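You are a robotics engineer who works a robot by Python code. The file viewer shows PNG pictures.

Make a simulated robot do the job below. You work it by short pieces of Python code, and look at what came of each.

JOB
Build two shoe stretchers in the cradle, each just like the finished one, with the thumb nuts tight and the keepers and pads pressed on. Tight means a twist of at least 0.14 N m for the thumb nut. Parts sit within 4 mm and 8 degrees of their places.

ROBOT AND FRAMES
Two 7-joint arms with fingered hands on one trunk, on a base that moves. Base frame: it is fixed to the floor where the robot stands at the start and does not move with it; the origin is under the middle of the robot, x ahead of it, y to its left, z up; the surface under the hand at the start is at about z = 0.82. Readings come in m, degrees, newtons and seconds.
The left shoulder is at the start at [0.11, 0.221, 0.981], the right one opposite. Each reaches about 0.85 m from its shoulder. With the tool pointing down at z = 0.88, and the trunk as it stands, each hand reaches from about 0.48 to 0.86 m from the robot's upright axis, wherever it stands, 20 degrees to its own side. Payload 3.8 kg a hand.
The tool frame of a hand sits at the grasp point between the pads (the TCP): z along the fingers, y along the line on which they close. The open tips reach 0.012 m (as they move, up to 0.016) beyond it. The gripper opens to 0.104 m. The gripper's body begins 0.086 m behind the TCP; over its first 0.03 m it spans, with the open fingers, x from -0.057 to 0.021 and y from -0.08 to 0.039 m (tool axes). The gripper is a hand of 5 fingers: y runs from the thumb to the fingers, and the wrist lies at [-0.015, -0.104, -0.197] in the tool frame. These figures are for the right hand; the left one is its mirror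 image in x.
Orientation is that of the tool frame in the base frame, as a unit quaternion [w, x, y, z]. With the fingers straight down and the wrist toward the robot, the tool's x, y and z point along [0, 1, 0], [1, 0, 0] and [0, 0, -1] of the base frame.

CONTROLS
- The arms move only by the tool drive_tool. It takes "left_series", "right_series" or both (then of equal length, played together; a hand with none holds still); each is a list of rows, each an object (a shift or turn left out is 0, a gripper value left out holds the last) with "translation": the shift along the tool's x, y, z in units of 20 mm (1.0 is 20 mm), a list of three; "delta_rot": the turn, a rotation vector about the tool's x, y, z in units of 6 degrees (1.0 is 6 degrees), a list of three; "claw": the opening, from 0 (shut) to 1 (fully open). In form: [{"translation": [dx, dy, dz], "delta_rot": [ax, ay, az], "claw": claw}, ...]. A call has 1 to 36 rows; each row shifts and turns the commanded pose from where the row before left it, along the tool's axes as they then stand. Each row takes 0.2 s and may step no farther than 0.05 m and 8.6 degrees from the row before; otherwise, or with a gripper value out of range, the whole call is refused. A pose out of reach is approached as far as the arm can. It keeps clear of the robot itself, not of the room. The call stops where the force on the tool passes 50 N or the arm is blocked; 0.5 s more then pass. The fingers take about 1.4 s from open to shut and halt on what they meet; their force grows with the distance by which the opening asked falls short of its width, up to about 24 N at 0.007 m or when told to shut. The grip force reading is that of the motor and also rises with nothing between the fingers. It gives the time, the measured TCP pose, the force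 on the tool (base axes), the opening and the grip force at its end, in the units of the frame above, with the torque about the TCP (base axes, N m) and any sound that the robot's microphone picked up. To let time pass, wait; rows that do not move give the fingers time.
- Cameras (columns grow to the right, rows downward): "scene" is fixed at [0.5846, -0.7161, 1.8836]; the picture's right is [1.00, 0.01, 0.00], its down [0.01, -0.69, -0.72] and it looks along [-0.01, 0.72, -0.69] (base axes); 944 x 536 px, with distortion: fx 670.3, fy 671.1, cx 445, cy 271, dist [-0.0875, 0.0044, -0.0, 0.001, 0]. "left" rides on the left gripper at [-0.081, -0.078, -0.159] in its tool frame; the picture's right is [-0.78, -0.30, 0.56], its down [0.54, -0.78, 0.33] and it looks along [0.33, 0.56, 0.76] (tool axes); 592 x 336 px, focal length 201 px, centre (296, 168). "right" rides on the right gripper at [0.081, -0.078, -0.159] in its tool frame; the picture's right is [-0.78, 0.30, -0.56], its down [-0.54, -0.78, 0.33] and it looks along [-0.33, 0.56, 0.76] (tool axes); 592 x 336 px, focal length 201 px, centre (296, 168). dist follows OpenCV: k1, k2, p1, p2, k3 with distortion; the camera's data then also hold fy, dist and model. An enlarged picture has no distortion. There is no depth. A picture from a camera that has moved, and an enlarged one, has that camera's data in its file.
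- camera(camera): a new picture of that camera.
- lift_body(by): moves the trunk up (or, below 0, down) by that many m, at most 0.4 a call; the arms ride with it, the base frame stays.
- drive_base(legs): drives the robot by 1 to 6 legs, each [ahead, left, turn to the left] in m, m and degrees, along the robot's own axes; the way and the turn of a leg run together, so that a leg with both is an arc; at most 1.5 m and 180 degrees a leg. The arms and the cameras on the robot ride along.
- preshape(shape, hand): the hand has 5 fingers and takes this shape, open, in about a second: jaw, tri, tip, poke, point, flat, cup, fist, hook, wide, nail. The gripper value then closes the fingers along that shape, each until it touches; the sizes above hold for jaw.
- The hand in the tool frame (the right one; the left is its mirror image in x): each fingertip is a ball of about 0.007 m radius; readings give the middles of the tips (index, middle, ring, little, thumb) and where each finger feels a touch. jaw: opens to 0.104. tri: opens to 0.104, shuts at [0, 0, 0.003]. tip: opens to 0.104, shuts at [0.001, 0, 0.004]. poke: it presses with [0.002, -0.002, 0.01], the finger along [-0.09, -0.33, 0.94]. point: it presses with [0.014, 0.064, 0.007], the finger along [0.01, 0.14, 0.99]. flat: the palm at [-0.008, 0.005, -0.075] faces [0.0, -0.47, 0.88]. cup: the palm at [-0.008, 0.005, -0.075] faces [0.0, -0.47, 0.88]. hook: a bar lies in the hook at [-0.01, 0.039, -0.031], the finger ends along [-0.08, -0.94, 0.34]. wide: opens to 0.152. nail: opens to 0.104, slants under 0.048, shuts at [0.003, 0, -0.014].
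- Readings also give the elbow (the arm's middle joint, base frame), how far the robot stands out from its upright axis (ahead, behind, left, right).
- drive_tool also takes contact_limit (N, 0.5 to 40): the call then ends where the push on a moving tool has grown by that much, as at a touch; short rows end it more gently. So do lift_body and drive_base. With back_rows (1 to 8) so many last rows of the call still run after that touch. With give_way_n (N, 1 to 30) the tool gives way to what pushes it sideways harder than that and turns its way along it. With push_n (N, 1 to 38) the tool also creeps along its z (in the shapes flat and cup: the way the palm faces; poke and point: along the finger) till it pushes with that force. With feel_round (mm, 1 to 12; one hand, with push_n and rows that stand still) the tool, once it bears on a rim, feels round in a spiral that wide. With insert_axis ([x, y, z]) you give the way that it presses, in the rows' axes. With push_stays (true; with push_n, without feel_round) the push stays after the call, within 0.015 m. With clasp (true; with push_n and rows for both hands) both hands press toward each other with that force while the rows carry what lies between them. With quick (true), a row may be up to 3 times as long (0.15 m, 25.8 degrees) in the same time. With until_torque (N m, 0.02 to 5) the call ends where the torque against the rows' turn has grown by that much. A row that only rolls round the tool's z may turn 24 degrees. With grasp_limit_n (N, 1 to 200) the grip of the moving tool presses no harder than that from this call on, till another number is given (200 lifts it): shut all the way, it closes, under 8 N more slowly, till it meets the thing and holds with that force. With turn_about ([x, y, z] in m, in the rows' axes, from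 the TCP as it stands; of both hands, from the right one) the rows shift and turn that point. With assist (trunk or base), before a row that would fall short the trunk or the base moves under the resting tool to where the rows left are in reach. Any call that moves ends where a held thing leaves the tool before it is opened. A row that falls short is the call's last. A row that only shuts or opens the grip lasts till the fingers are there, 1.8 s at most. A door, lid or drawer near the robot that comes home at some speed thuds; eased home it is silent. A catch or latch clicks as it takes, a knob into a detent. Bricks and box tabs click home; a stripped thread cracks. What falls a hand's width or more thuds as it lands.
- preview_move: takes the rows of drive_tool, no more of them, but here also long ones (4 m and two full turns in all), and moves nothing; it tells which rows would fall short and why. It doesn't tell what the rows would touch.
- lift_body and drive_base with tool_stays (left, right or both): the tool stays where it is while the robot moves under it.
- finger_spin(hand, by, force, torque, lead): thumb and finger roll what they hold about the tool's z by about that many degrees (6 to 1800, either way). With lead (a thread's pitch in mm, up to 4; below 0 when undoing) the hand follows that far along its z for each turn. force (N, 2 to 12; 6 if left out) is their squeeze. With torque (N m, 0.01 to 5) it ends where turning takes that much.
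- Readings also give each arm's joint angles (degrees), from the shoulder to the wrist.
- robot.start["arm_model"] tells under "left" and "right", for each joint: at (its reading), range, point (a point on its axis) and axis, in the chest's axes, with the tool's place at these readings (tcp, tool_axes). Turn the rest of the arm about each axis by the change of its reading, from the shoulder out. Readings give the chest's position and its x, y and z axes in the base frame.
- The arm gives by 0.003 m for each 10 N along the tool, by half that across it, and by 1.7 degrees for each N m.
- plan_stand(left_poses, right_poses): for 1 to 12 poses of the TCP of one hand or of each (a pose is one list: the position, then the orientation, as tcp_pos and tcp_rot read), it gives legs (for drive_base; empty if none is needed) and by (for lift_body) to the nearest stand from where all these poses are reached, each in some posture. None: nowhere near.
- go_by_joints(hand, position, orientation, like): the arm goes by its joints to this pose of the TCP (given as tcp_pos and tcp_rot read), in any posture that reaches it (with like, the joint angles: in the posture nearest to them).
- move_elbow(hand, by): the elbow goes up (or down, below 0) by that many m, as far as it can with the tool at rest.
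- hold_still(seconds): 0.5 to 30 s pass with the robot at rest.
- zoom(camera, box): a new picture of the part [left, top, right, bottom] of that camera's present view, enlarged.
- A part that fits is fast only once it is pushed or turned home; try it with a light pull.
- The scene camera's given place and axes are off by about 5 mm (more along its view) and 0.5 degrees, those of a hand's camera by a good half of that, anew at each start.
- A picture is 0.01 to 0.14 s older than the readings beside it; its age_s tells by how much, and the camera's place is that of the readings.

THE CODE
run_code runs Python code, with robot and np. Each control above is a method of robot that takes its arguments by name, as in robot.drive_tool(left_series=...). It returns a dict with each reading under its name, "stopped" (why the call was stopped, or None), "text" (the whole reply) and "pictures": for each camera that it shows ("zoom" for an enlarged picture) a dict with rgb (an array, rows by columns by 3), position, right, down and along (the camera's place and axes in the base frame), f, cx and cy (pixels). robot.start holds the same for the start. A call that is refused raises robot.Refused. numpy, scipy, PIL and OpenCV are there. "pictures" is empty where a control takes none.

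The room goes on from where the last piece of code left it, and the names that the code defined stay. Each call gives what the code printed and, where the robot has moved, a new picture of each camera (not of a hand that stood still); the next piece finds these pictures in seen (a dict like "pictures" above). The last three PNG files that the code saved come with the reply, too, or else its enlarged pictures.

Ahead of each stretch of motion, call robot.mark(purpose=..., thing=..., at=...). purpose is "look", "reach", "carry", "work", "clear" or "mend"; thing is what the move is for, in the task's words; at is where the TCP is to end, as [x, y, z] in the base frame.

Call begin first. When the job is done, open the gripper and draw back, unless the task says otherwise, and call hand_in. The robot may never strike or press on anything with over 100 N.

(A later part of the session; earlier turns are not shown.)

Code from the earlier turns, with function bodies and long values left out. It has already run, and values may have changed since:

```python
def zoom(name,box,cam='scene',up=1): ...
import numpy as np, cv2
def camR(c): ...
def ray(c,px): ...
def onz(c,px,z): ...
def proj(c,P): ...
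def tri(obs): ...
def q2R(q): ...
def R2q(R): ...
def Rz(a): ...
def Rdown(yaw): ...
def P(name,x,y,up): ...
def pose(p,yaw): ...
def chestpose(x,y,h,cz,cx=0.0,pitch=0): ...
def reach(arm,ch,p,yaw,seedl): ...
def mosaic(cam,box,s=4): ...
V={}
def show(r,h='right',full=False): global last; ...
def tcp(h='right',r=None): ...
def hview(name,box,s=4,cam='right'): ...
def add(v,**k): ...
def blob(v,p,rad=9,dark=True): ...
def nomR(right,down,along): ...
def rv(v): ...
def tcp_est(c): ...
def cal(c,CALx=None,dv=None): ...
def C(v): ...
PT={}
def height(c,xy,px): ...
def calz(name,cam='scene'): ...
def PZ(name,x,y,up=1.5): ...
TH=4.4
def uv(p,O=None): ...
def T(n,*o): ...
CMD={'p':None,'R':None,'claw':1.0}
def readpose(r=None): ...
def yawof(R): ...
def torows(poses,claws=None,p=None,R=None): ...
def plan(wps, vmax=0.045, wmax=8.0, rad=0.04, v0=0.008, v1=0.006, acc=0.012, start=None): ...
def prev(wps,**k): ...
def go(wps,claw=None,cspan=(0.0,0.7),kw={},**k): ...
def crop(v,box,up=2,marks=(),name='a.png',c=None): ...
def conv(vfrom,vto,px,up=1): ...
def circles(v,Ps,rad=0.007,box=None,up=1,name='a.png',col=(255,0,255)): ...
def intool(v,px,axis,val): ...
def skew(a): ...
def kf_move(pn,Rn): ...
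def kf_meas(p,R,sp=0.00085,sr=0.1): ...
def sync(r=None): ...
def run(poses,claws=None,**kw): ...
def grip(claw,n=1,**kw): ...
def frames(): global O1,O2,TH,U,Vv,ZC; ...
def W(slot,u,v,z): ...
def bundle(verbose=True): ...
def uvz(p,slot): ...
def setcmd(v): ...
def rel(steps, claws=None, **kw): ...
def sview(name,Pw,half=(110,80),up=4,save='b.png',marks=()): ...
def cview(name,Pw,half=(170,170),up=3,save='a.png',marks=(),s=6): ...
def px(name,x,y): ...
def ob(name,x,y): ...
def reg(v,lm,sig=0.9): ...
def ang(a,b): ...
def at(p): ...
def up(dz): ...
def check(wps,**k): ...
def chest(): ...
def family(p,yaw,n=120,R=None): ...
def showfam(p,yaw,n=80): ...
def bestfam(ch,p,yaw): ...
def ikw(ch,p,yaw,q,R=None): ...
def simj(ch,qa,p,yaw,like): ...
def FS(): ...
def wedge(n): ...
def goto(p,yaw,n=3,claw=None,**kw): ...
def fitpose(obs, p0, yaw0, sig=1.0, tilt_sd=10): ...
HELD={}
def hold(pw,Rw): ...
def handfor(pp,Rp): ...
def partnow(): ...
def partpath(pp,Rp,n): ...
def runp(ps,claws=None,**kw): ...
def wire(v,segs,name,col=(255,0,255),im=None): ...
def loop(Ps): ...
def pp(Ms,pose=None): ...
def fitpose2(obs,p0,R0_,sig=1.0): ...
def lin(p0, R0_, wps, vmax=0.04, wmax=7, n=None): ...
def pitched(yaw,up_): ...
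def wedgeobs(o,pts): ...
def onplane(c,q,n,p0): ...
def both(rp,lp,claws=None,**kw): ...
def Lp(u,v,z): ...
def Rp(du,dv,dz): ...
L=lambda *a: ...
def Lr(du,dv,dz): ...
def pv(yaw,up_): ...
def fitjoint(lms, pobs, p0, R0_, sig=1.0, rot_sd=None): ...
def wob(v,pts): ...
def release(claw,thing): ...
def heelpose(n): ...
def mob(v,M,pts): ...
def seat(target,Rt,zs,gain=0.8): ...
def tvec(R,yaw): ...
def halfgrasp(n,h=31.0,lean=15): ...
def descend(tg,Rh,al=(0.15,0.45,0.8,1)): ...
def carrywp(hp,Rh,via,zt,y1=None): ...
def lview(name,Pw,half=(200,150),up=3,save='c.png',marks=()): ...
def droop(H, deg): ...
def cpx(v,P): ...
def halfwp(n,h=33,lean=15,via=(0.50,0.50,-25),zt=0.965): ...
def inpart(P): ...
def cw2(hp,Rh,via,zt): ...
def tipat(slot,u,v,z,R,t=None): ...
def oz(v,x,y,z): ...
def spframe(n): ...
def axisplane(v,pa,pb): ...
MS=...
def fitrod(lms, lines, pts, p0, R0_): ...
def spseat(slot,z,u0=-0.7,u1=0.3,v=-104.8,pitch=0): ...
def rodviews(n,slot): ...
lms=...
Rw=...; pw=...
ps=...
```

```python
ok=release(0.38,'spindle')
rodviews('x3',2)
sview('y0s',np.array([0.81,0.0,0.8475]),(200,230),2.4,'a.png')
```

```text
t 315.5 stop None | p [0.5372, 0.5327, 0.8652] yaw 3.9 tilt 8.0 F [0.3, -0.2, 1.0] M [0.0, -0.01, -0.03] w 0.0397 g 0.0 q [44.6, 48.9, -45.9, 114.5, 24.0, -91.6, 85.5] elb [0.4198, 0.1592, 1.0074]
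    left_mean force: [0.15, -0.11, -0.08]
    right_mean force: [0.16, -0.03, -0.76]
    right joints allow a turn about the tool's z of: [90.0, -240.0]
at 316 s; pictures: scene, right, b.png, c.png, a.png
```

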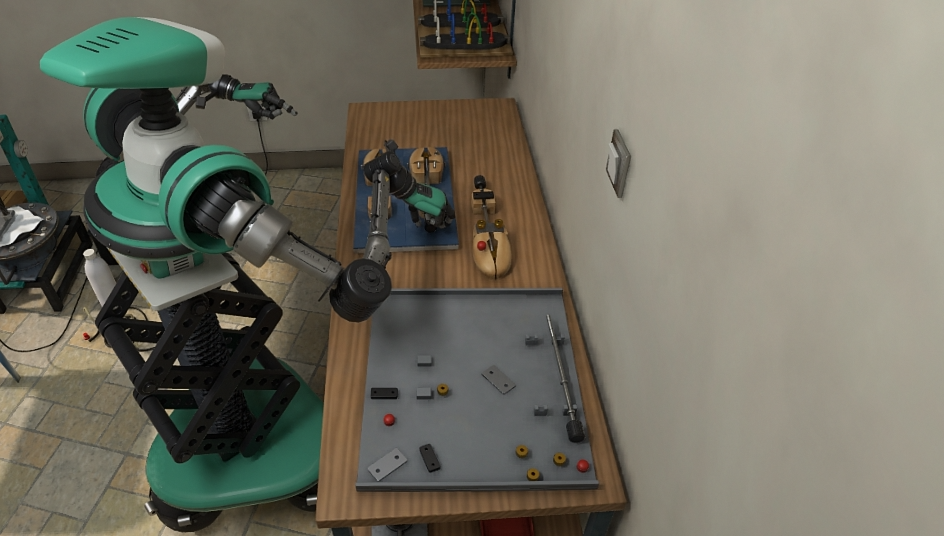

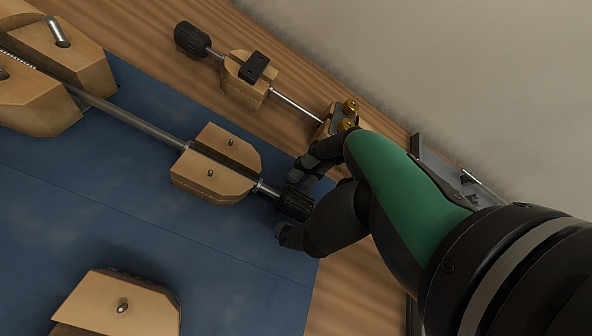

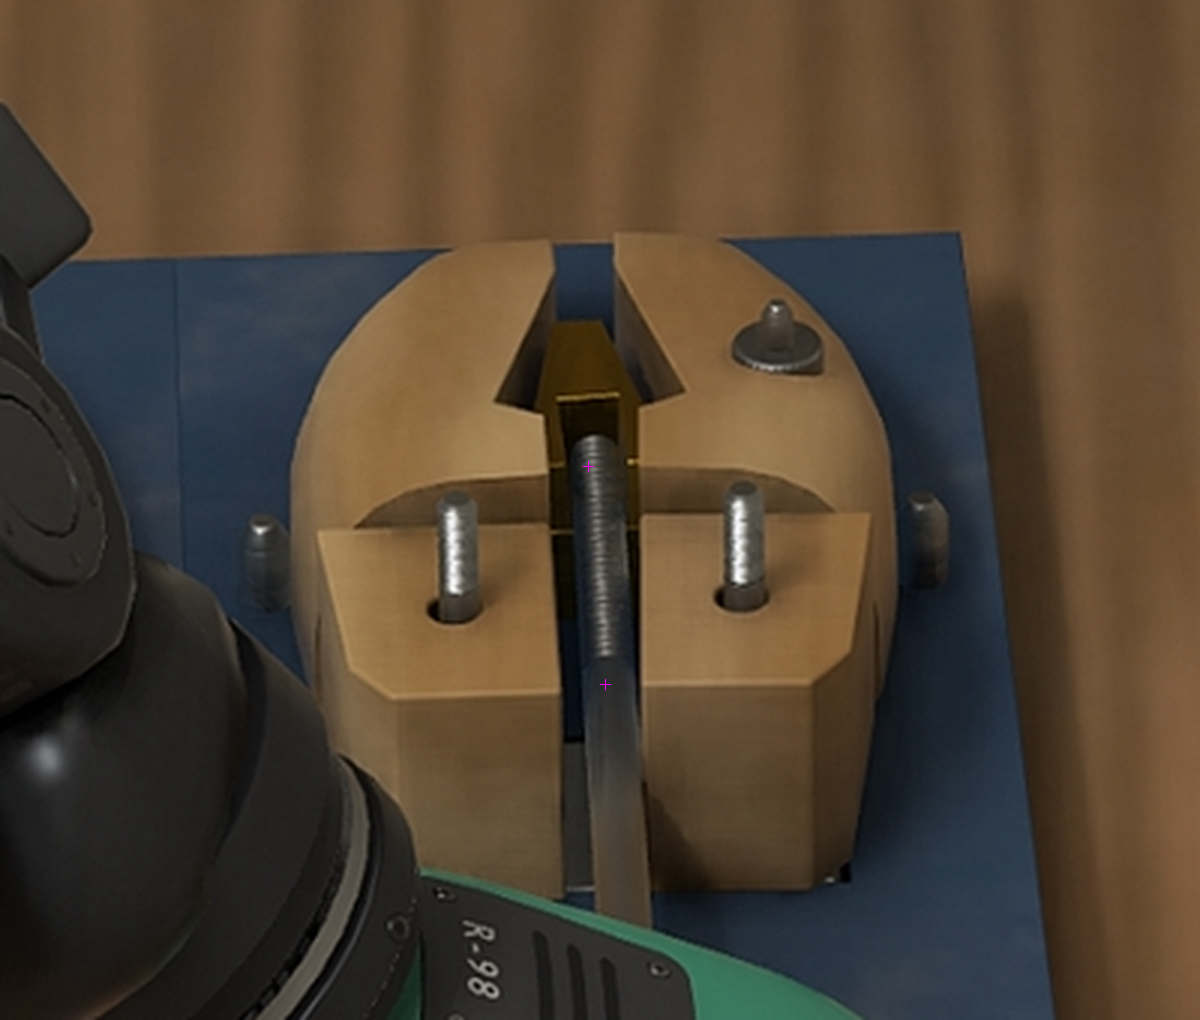

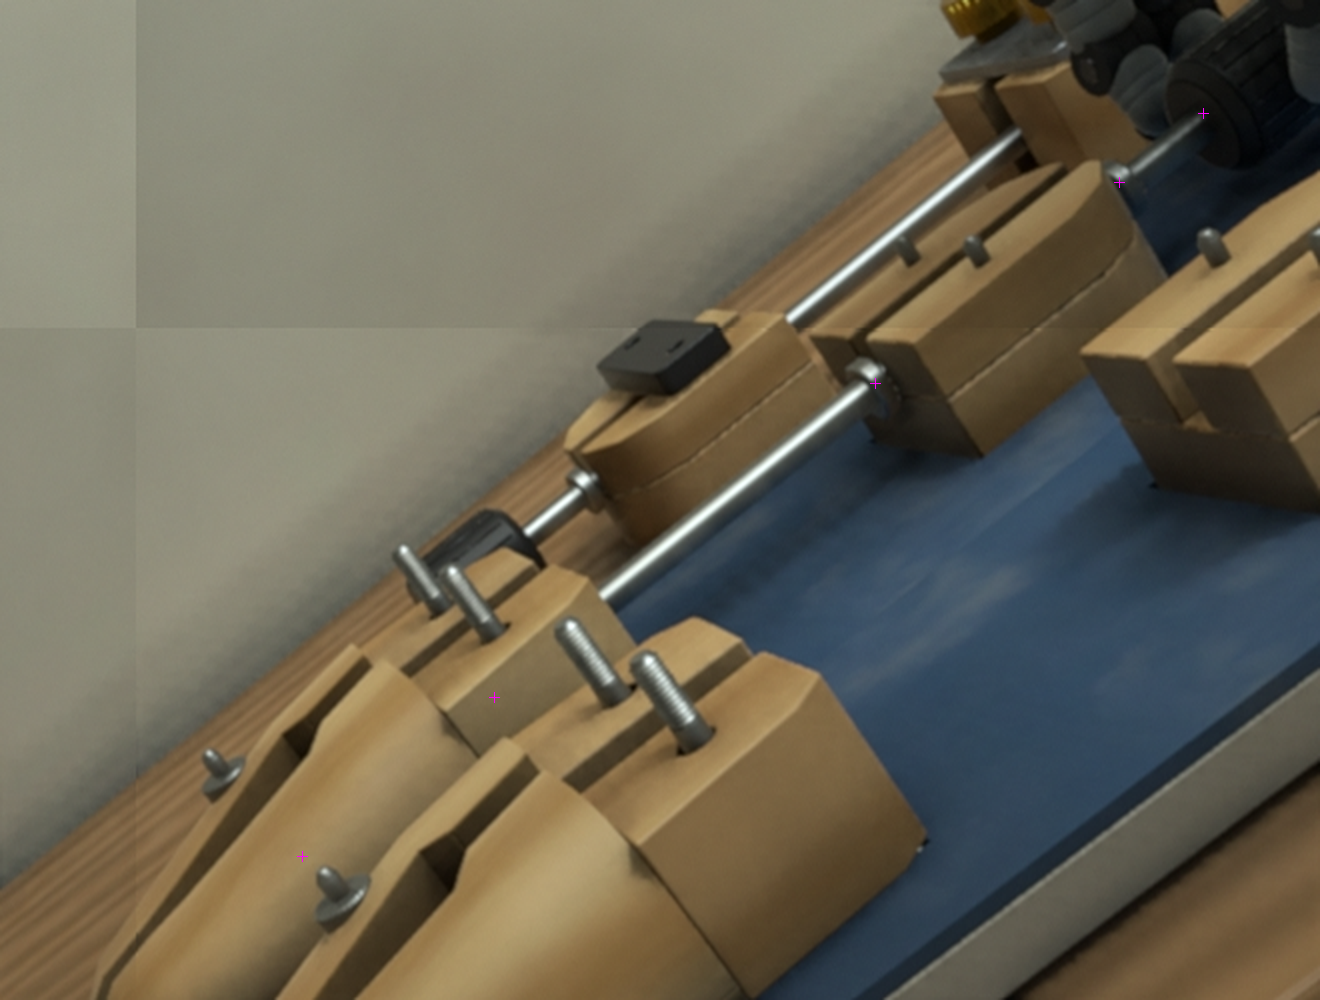

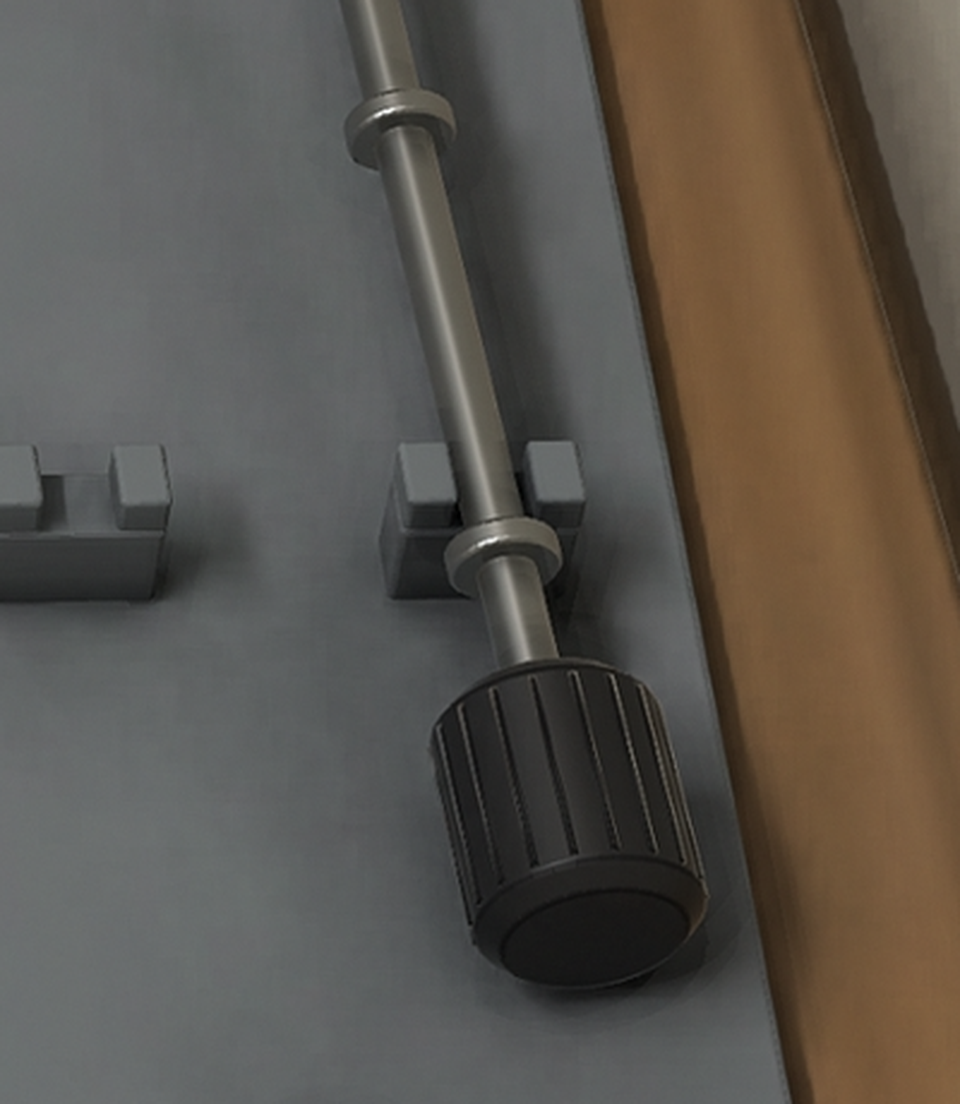

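```python
pw,Rw=fitrod([],[],[('y0s','c1',(400,130)),('y0s','c2',(503,560)),('y0s','ke',(595,940)),('w2a','tip',(702,222)),('w3','c1',(850,495)),('w3','c2',(1038,612)),('w3','tip',(99,42))],PT['sp2c1'],Rz(4)); SP2=(pw,Rw)
kn2=pw+Rw@[0,-0.1075,0]; print(pw,kn2)
Rh=Rw@Rdown(0); yh=yawof(Rh); tg=kn2-Rh@[0,0,0.004]; hov=tg+[0,0,0.04]
wp=[(CMD['p']+[0,0,0.05],CMD['yaw'],tvec(CMD['R'],CMD['yaw'])),(np.array([0.60,0.30,0.93]),4),(np.r_[hov[:2]+[-0.02,0.03],0.92],yh,tvec(Rh,yh)),(hov,yh,tvec(Rh,yh))]
if ok and check(wp+[(tg,yh,tvec(Rh,yh))]):
    robot.mark(purpose='reach',thing='spindle',at=at(tg))
    r=go(wp)
    mk=pp([MS[k] for k in MS],SP2)
    cview('y1',kn2+[0,0.02,0],(380,300),1.7,'a.png',marks=mk)
    sview('y1c',W(2,-30,-90,ZC+0.02),(300,330),1.6,'c.png')
```

```text
res [0.2 0.6 0.7 1.4 2.4 1.2 1.3] [] sd [0.2 0.5 0.7] [0.14 0.09] pitch 2.38 yaw 5.01
[0.8066 0.0661 0.8514] [ 0.8159 -0.0409  0.847 ]
t 319.7 stop None | p [0.8179, -0.0408, 0.8902] yaw 5.4 tilt 2.6 F [0.0, -0.4, 0.8] M [0.01, -0.02, 0.02] w 0.0396 g 0.0 q [57.4, 80.8, -53.2, 24.0, 109.9, -51.0, -29.4] elb [0.4103, 0.0506, 1.1231]
    right joints allow a turn about the tool's z of: [70.0, 0.0]
    read-cmd mm [ 2.   0.3 -0.8] deg [0.22 0.08 0.34]
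at 320 s; pictures: scene, right, a.png, c.png
```

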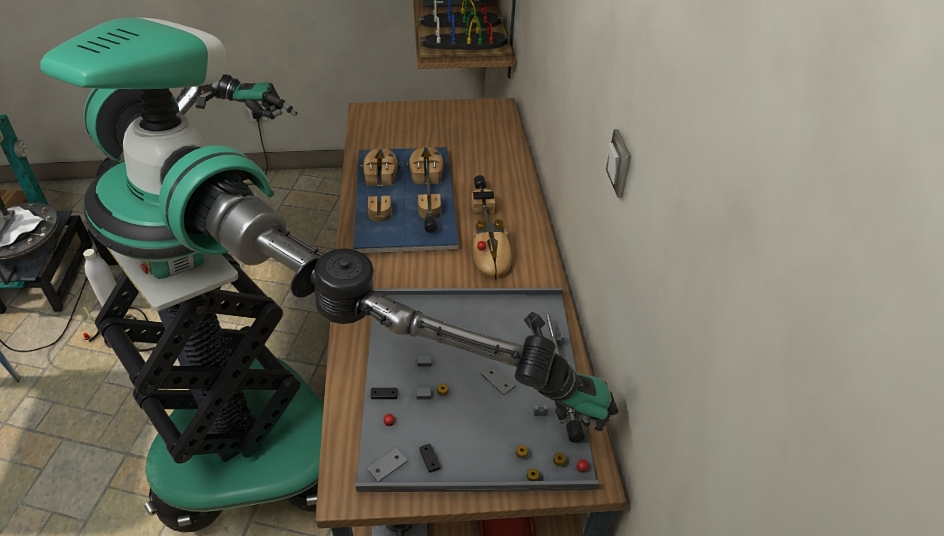

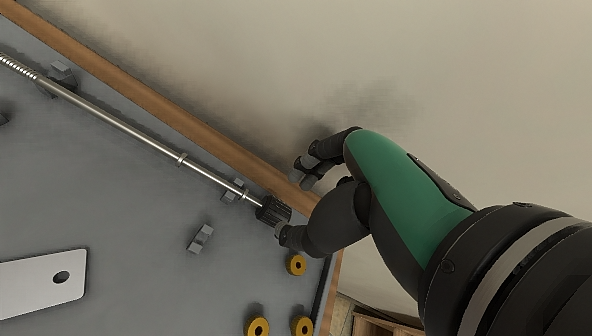

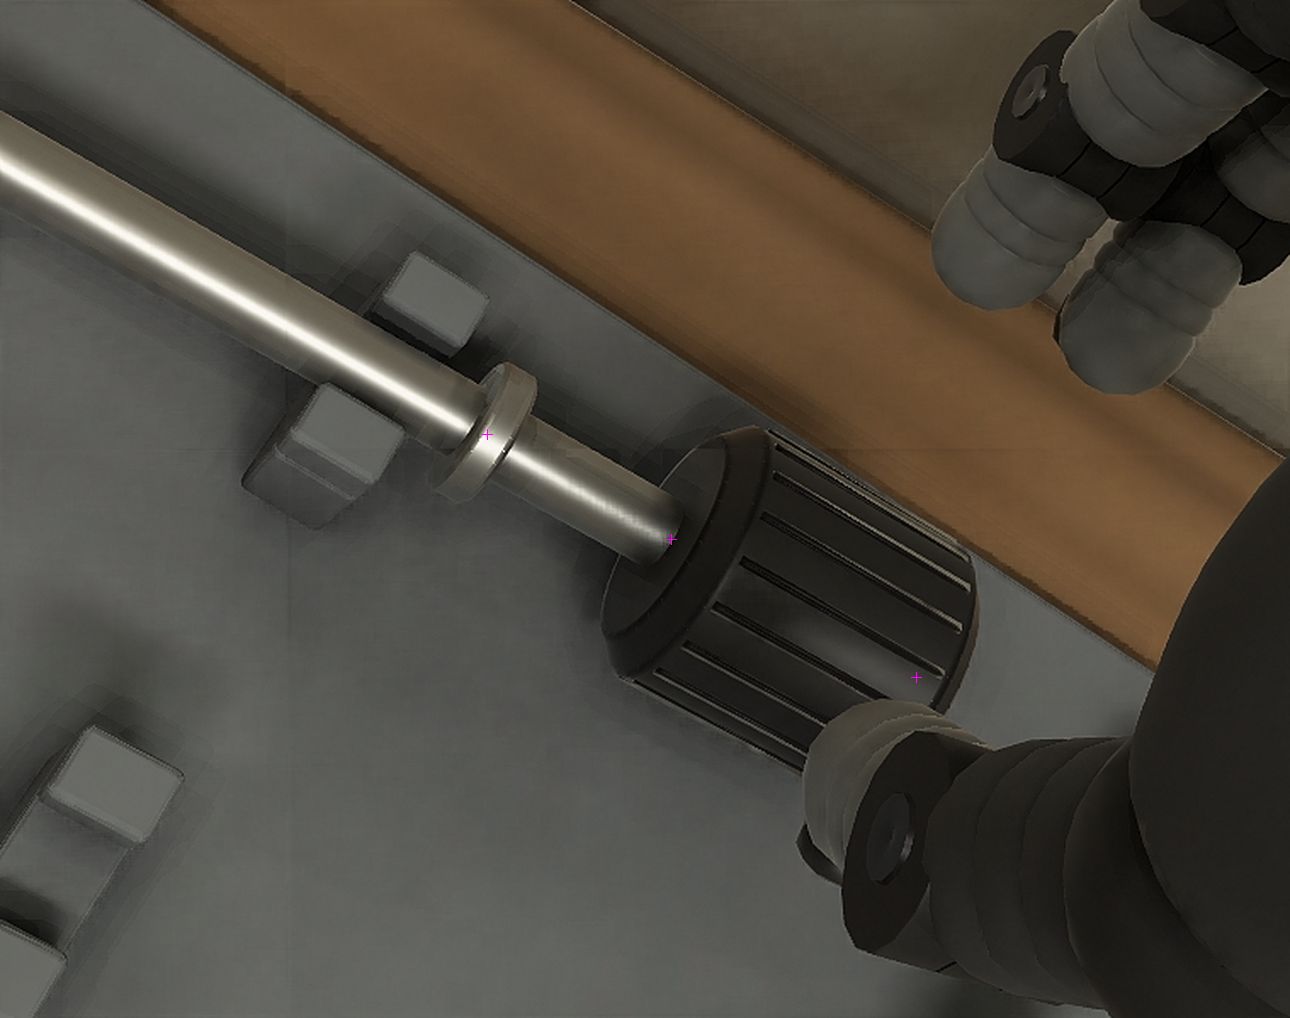

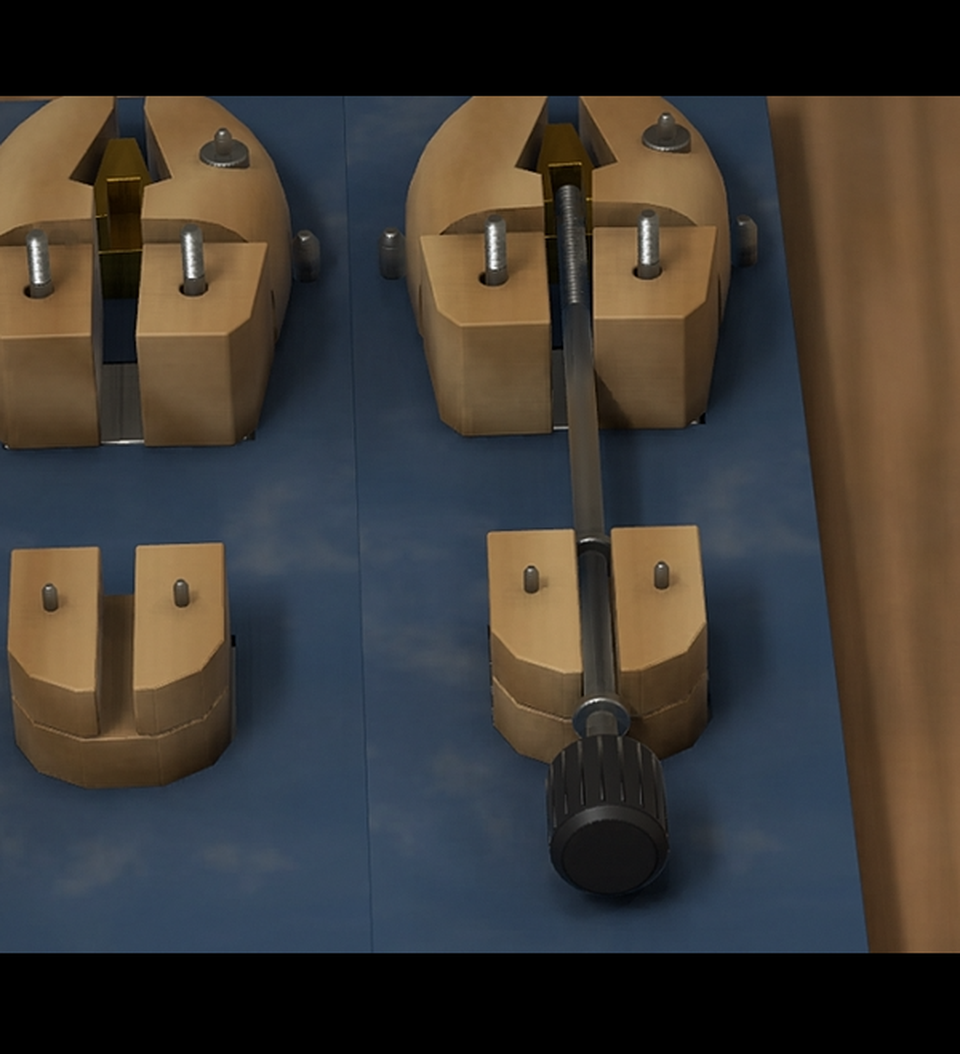

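```python
pw,Rw=SP2; reg('y1',[(pw+Rw@MS['c2']/1000,px('y1',485,432))]); setcmd('y1')
Rh=Rw@rv([0,np.radians(-5),0])@Rdown(0); tg=kn2-Rh@[0,0,0.004]
ps=descend(tg,Rh,al=(0.15,0.4,0.7,0.92,1)); print(robot.preview_move(right_series=torows(ps))['text'][:150])
r=runp(ps,contact_limit=4)
if not r['stopped']:
    mk=pp([MS[k] for k in MS],SP2); cview('y2',kn2+[0,0.02,0],(380,300),1.7,'b.png',marks=mk)
    e=tcp()[0]-tg; print('err',e*1000)
    if np.abs(e).max()<0.003:
        r=grip(0.1,grasp_limit_n=24); print(r['right_fingertips'])
        cview('y3',kn2+[0,0.02,0],(380,300),1.7,'a.png',marks=mk)
```

```text
reg y1 [-0.1 -0.3 -0. ] [-0.  0.  0.] res [0.  0.1]
every row is in reach
right fingertips at the last pose, as now bent (base frame): [[0.842, -0.031, 0.85], [0.843, -0.047, 0.849], [0.806, -0.069, 0.9
t 322.1 stop None | p [0.8151, -0.0415, 0.8506] yaw 4.8 tilt 5.5 F [-0.2, -0.5, 0.2] M [-0.02, 0.0, -0.03] w 0.0396 g 0.0 q [38.2, 85.7, -56.1, 34.5, 134.1, -35.3, -33.2] elb [0.398, 0.0247, 1.1263]
    right joints allow a turn about the tool's z of: [0.0, 0.0]
    read-cmd mm [-0.5 -0.4 -0.4] deg [-0.    0.05  0.05]
err [-0.4976 -0.3974 -0.3528]
t 323.4 stop None | p [0.8154, -0.0415, 0.8506] yaw 4.7 tilt 5.5 F [0.2, 0.2, -0.3] M [-0.03, 0.03, 0.02] w 0.0197 g 24.5 q [38.2, 85.7, -56.1, 34.5, 134.0, -35.3, -33.1] elb [0.398, 0.0247, 1.1263]
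    left_mean force: [0.0, -0.15, 0.04]
    right_mean force: [0.45, -0.04, 0.0]
    right_touch: [[0.0099, 0.0139, 0.0041], [-0.0096, 0.0144, 0.0045], -, -, [-0.0004, -0.0153, 0.0033]]
    right joints allow a turn about the tool's z of: [0.0, 0.0]
    tips [0.0103, 0.0183, 0.0041] [-0.0002, -0.0202, 0.0032]
[[0.0103, 0.0183, 0.0041], [-0.01, 0.0177, 0.0041], [-0.0261, -0.0067, -0.062], [-0.0358, -0.0079, -0.0655], [-0.0002, -0.0202, 0.0032]]
at 323 s; pictures: scene, right, b.png, a.png
```

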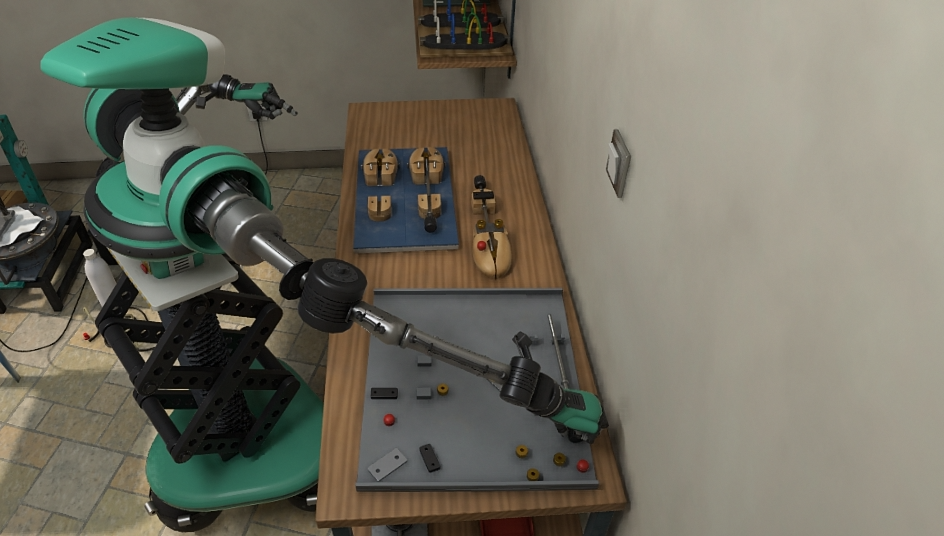

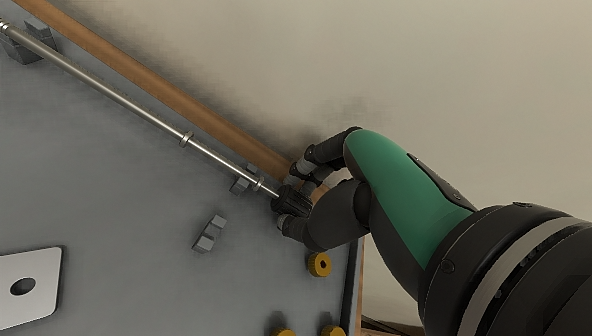

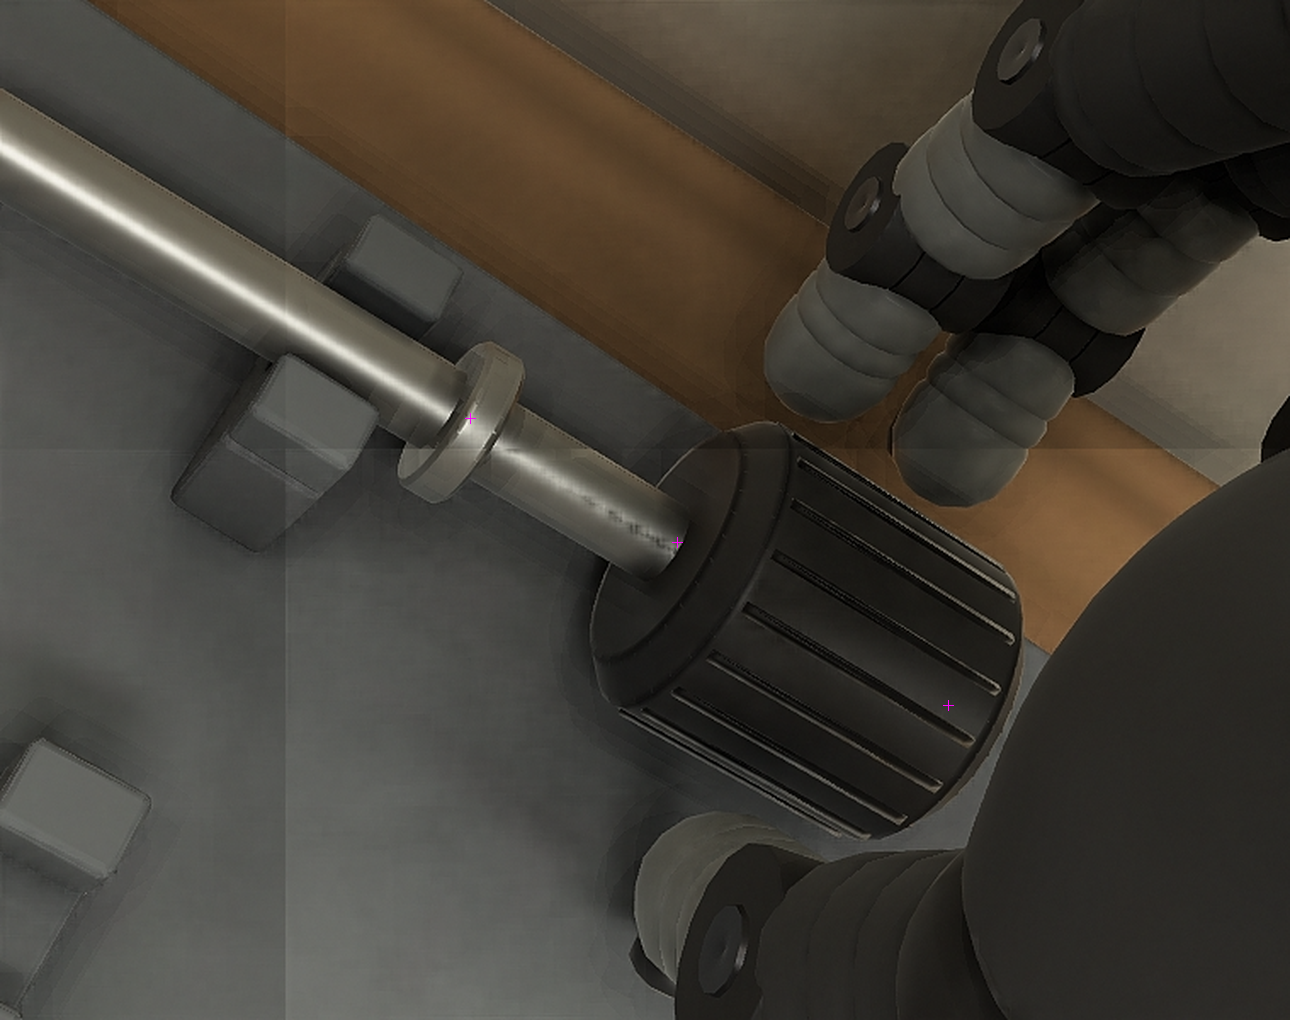

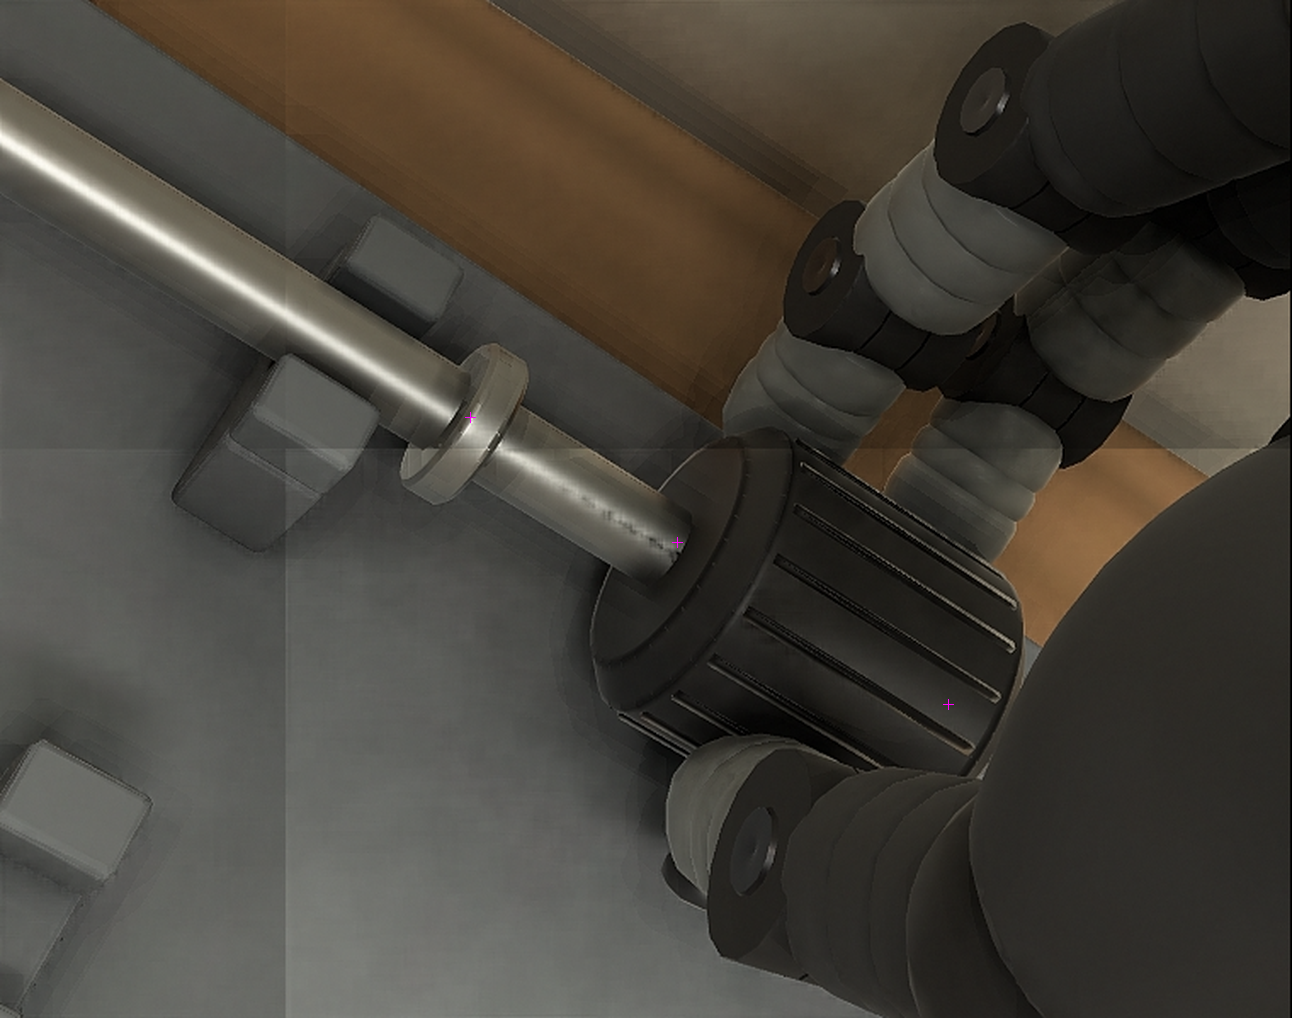

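```python
setcmd('y3'); hold(SP2[0],Rz(-0.3)@SP2[1]); H0=dict(HELD); HELD.update(droop(H0,7))
hp,Rh=handfor(*spseat(1,66,u0=-0.7,u1=-0.2)); y1=yawof(Rh); print(hp,y1)
wp=[(CMD['p']+[-0.003,0,0.05],CMD['yaw'],tvec(CMD['R'],CMD['yaw'])),(np.array([0.76,0.0,0.935]),y1,tvec(Rh,y1)),(np.array([0.49,0.28,0.945]),y1,tvec(Rh,y1)),(np.r_[hp[:2]+[0.004,-0.04],0.94],y1,tvec(Rh,y1)),(hp,y1,tvec(Rh,y1))]
if check(wp,vmax=0.03):
    robot.mark(purpose='carry',thing='spindle',at=at(W(1,0,-212,0.863)))
    r=go(wp,vmax=0.03); print(r['right_fingertips'])
    rodviews('z0',1)
```

```text
[0.4134 0.5219 0.9098] 3.7527535842598922
PREVIEW: right hand would fall short: row 16, 17, 18, 19, 20, 21, 22, 23, 24, 25 (row 16: joint 4 at its end (1 is at the shoulder); short by 0.01 m and 0.0 degrees; another posture of the arm reaches the last pose; with assist the robot looks for a place from which the rows are in reach)
right fingertips at the last pose, as now bent (base frame): [[0.431, 0.534, 0.907], [0.432, 0.514, 0.905], [0.403, 0.489, 0.965], [0.403, 0.478, 0.969], [0.394, 0.521, 0.904]]
at 323 s; pictures: scene
```

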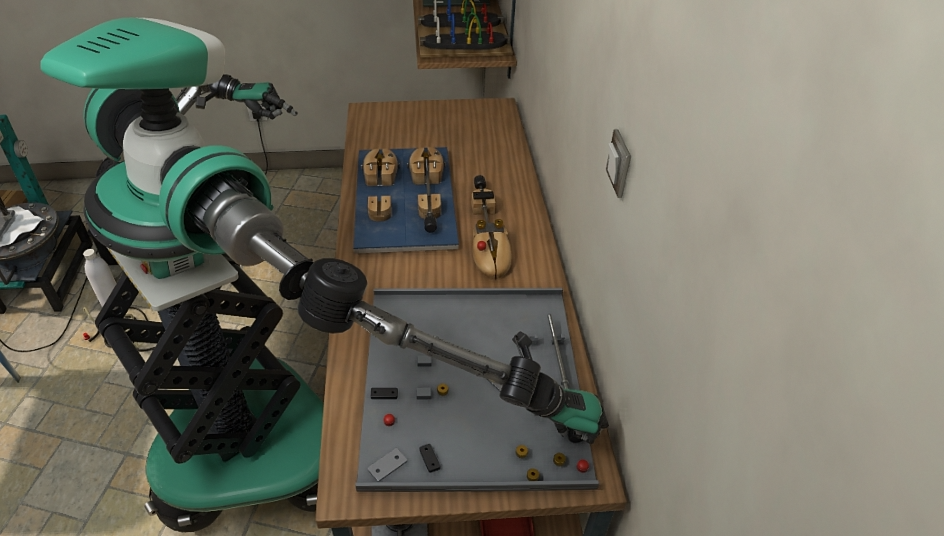

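```python
ROLL=0
def spseat(slot,z,u0=-0.7,u1=0.3,v=-104.8,pitch=0):
    yw=TH-np.degrees((u1-u0)/200); R=Rz(yw)@rv([np.radians(pitch),0,0])@rv([0,np.radians(ROLL),0]); return W(slot,u0+(u1-u0)*0.17,v,ZC+z/1000),R
for ROLL in(5,12,18):
    hp,Rh=handfor(*spseat(1,66,u0=-0.7,u1=-0.2)); y1=yawof(Rh); he,Re=handfor(*spseat(1,19)); Rm=handfor(spseat(1,66)[0],Rz(TH))[1]
    wp=[(CMD['p']+[-0.003,0,0.05],CMD['yaw'],tvec(CMD['R'],CMD['yaw'])),(np.array([0.76,0.0,0.94]),y1,tvec(Rm,y1)),(np.array([0.55,0.33,0.96]),y1,tvec(Rh,y1)),(np.r_[hp[:2]+[0.012,-0.015],0.955],y1,tvec(Rh,y1)),(hp,y1,tvec(Rh,y1))]
    print(ROLL,check(wp+[(he,y1,tvec(Re,y1))],vmax=0.03))
```

```text
5 True
12 True
18 True
at 323 s; pictures: scene
```

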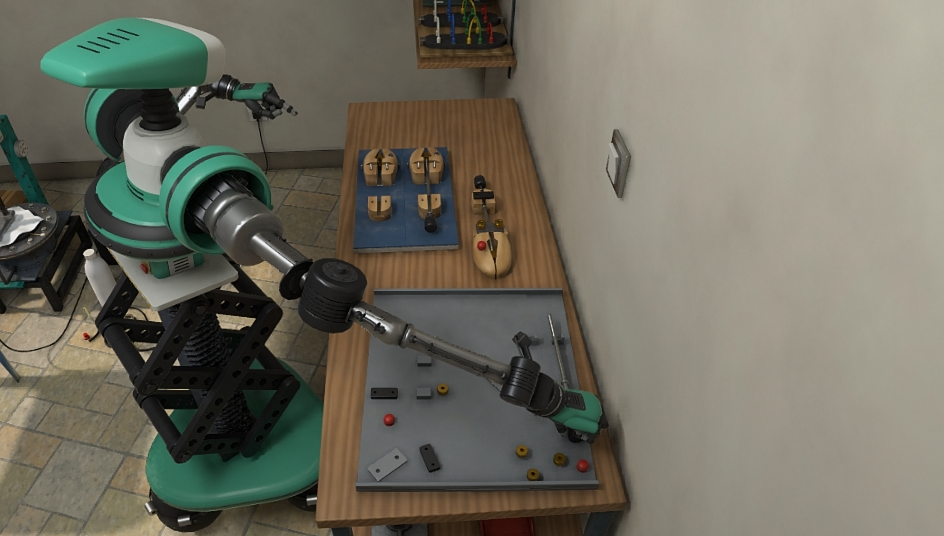

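```python
ROLL=11
hp,Rh=handfor(*spseat(1,66,u0=-0.7,u1=-0.2)); y1=yawof(Rh); he,Re=handfor(*spseat(1,19)); Rm=handfor(spseat(1,66)[0],Rz(TH))[1]
wp=[(CMD['p']+[-0.003,0,0.05],CMD['yaw'],tvec(CMD['R'],CMD['yaw'])),(np.array([0.76,0.0,0.94]),y1,tvec(Rm,y1)),(np.array([0.55,0.33,0.96]),y1,tvec(Rh,y1)),(np.r_[hp[:2]+[0.012,-0.015],0.955],y1,tvec(Rh,y1)),(hp,y1,tvec(Rh,y1))]
if check(wp,vmax=0.03):
    robot.mark(purpose='carry',thing='spindle',at=at(he))
    r=go(wp,vmax=0.03); print(r['right_fingertips'])
    rodviews('z0',1)
```

```text
t 329.9 stop None | p [0.4146, 0.5229, 0.9079] yaw 3.9 tilt 9.2 F [0.2, 0.1, -2.2] M [-0.13, -0.01, -0.01] w 0.0202 g 24.0 q [-47.4, 136.5, 45.7, 132.0, 65.3, -71.9, 130.7] elb [0.4442, 0.2083, 1.271]
    right_touch: [[0.0086, 0.0131, 0.0036], [-0.0083, 0.0142, 0.0041], -, -, [-0.001, -0.0154, 0.0025]]
    right joints allow a turn about the tool's z of: [60.0, -70.0]
    read-cmd mm [ 0.5  0.9 -1.8] deg [ 0.08 -0.09  0.1 ]
[[0.0089, 0.0181, 0.0041], [-0.0091, 0.0186, 0.004], [-0.0255, -0.0043, -0.0653], [-0.0366, -0.0052, -0.0701], [-0.0014, -0.0204, 0.0024]]
at 330 s; pictures: scene, right, a.png, b.png, c.png
```

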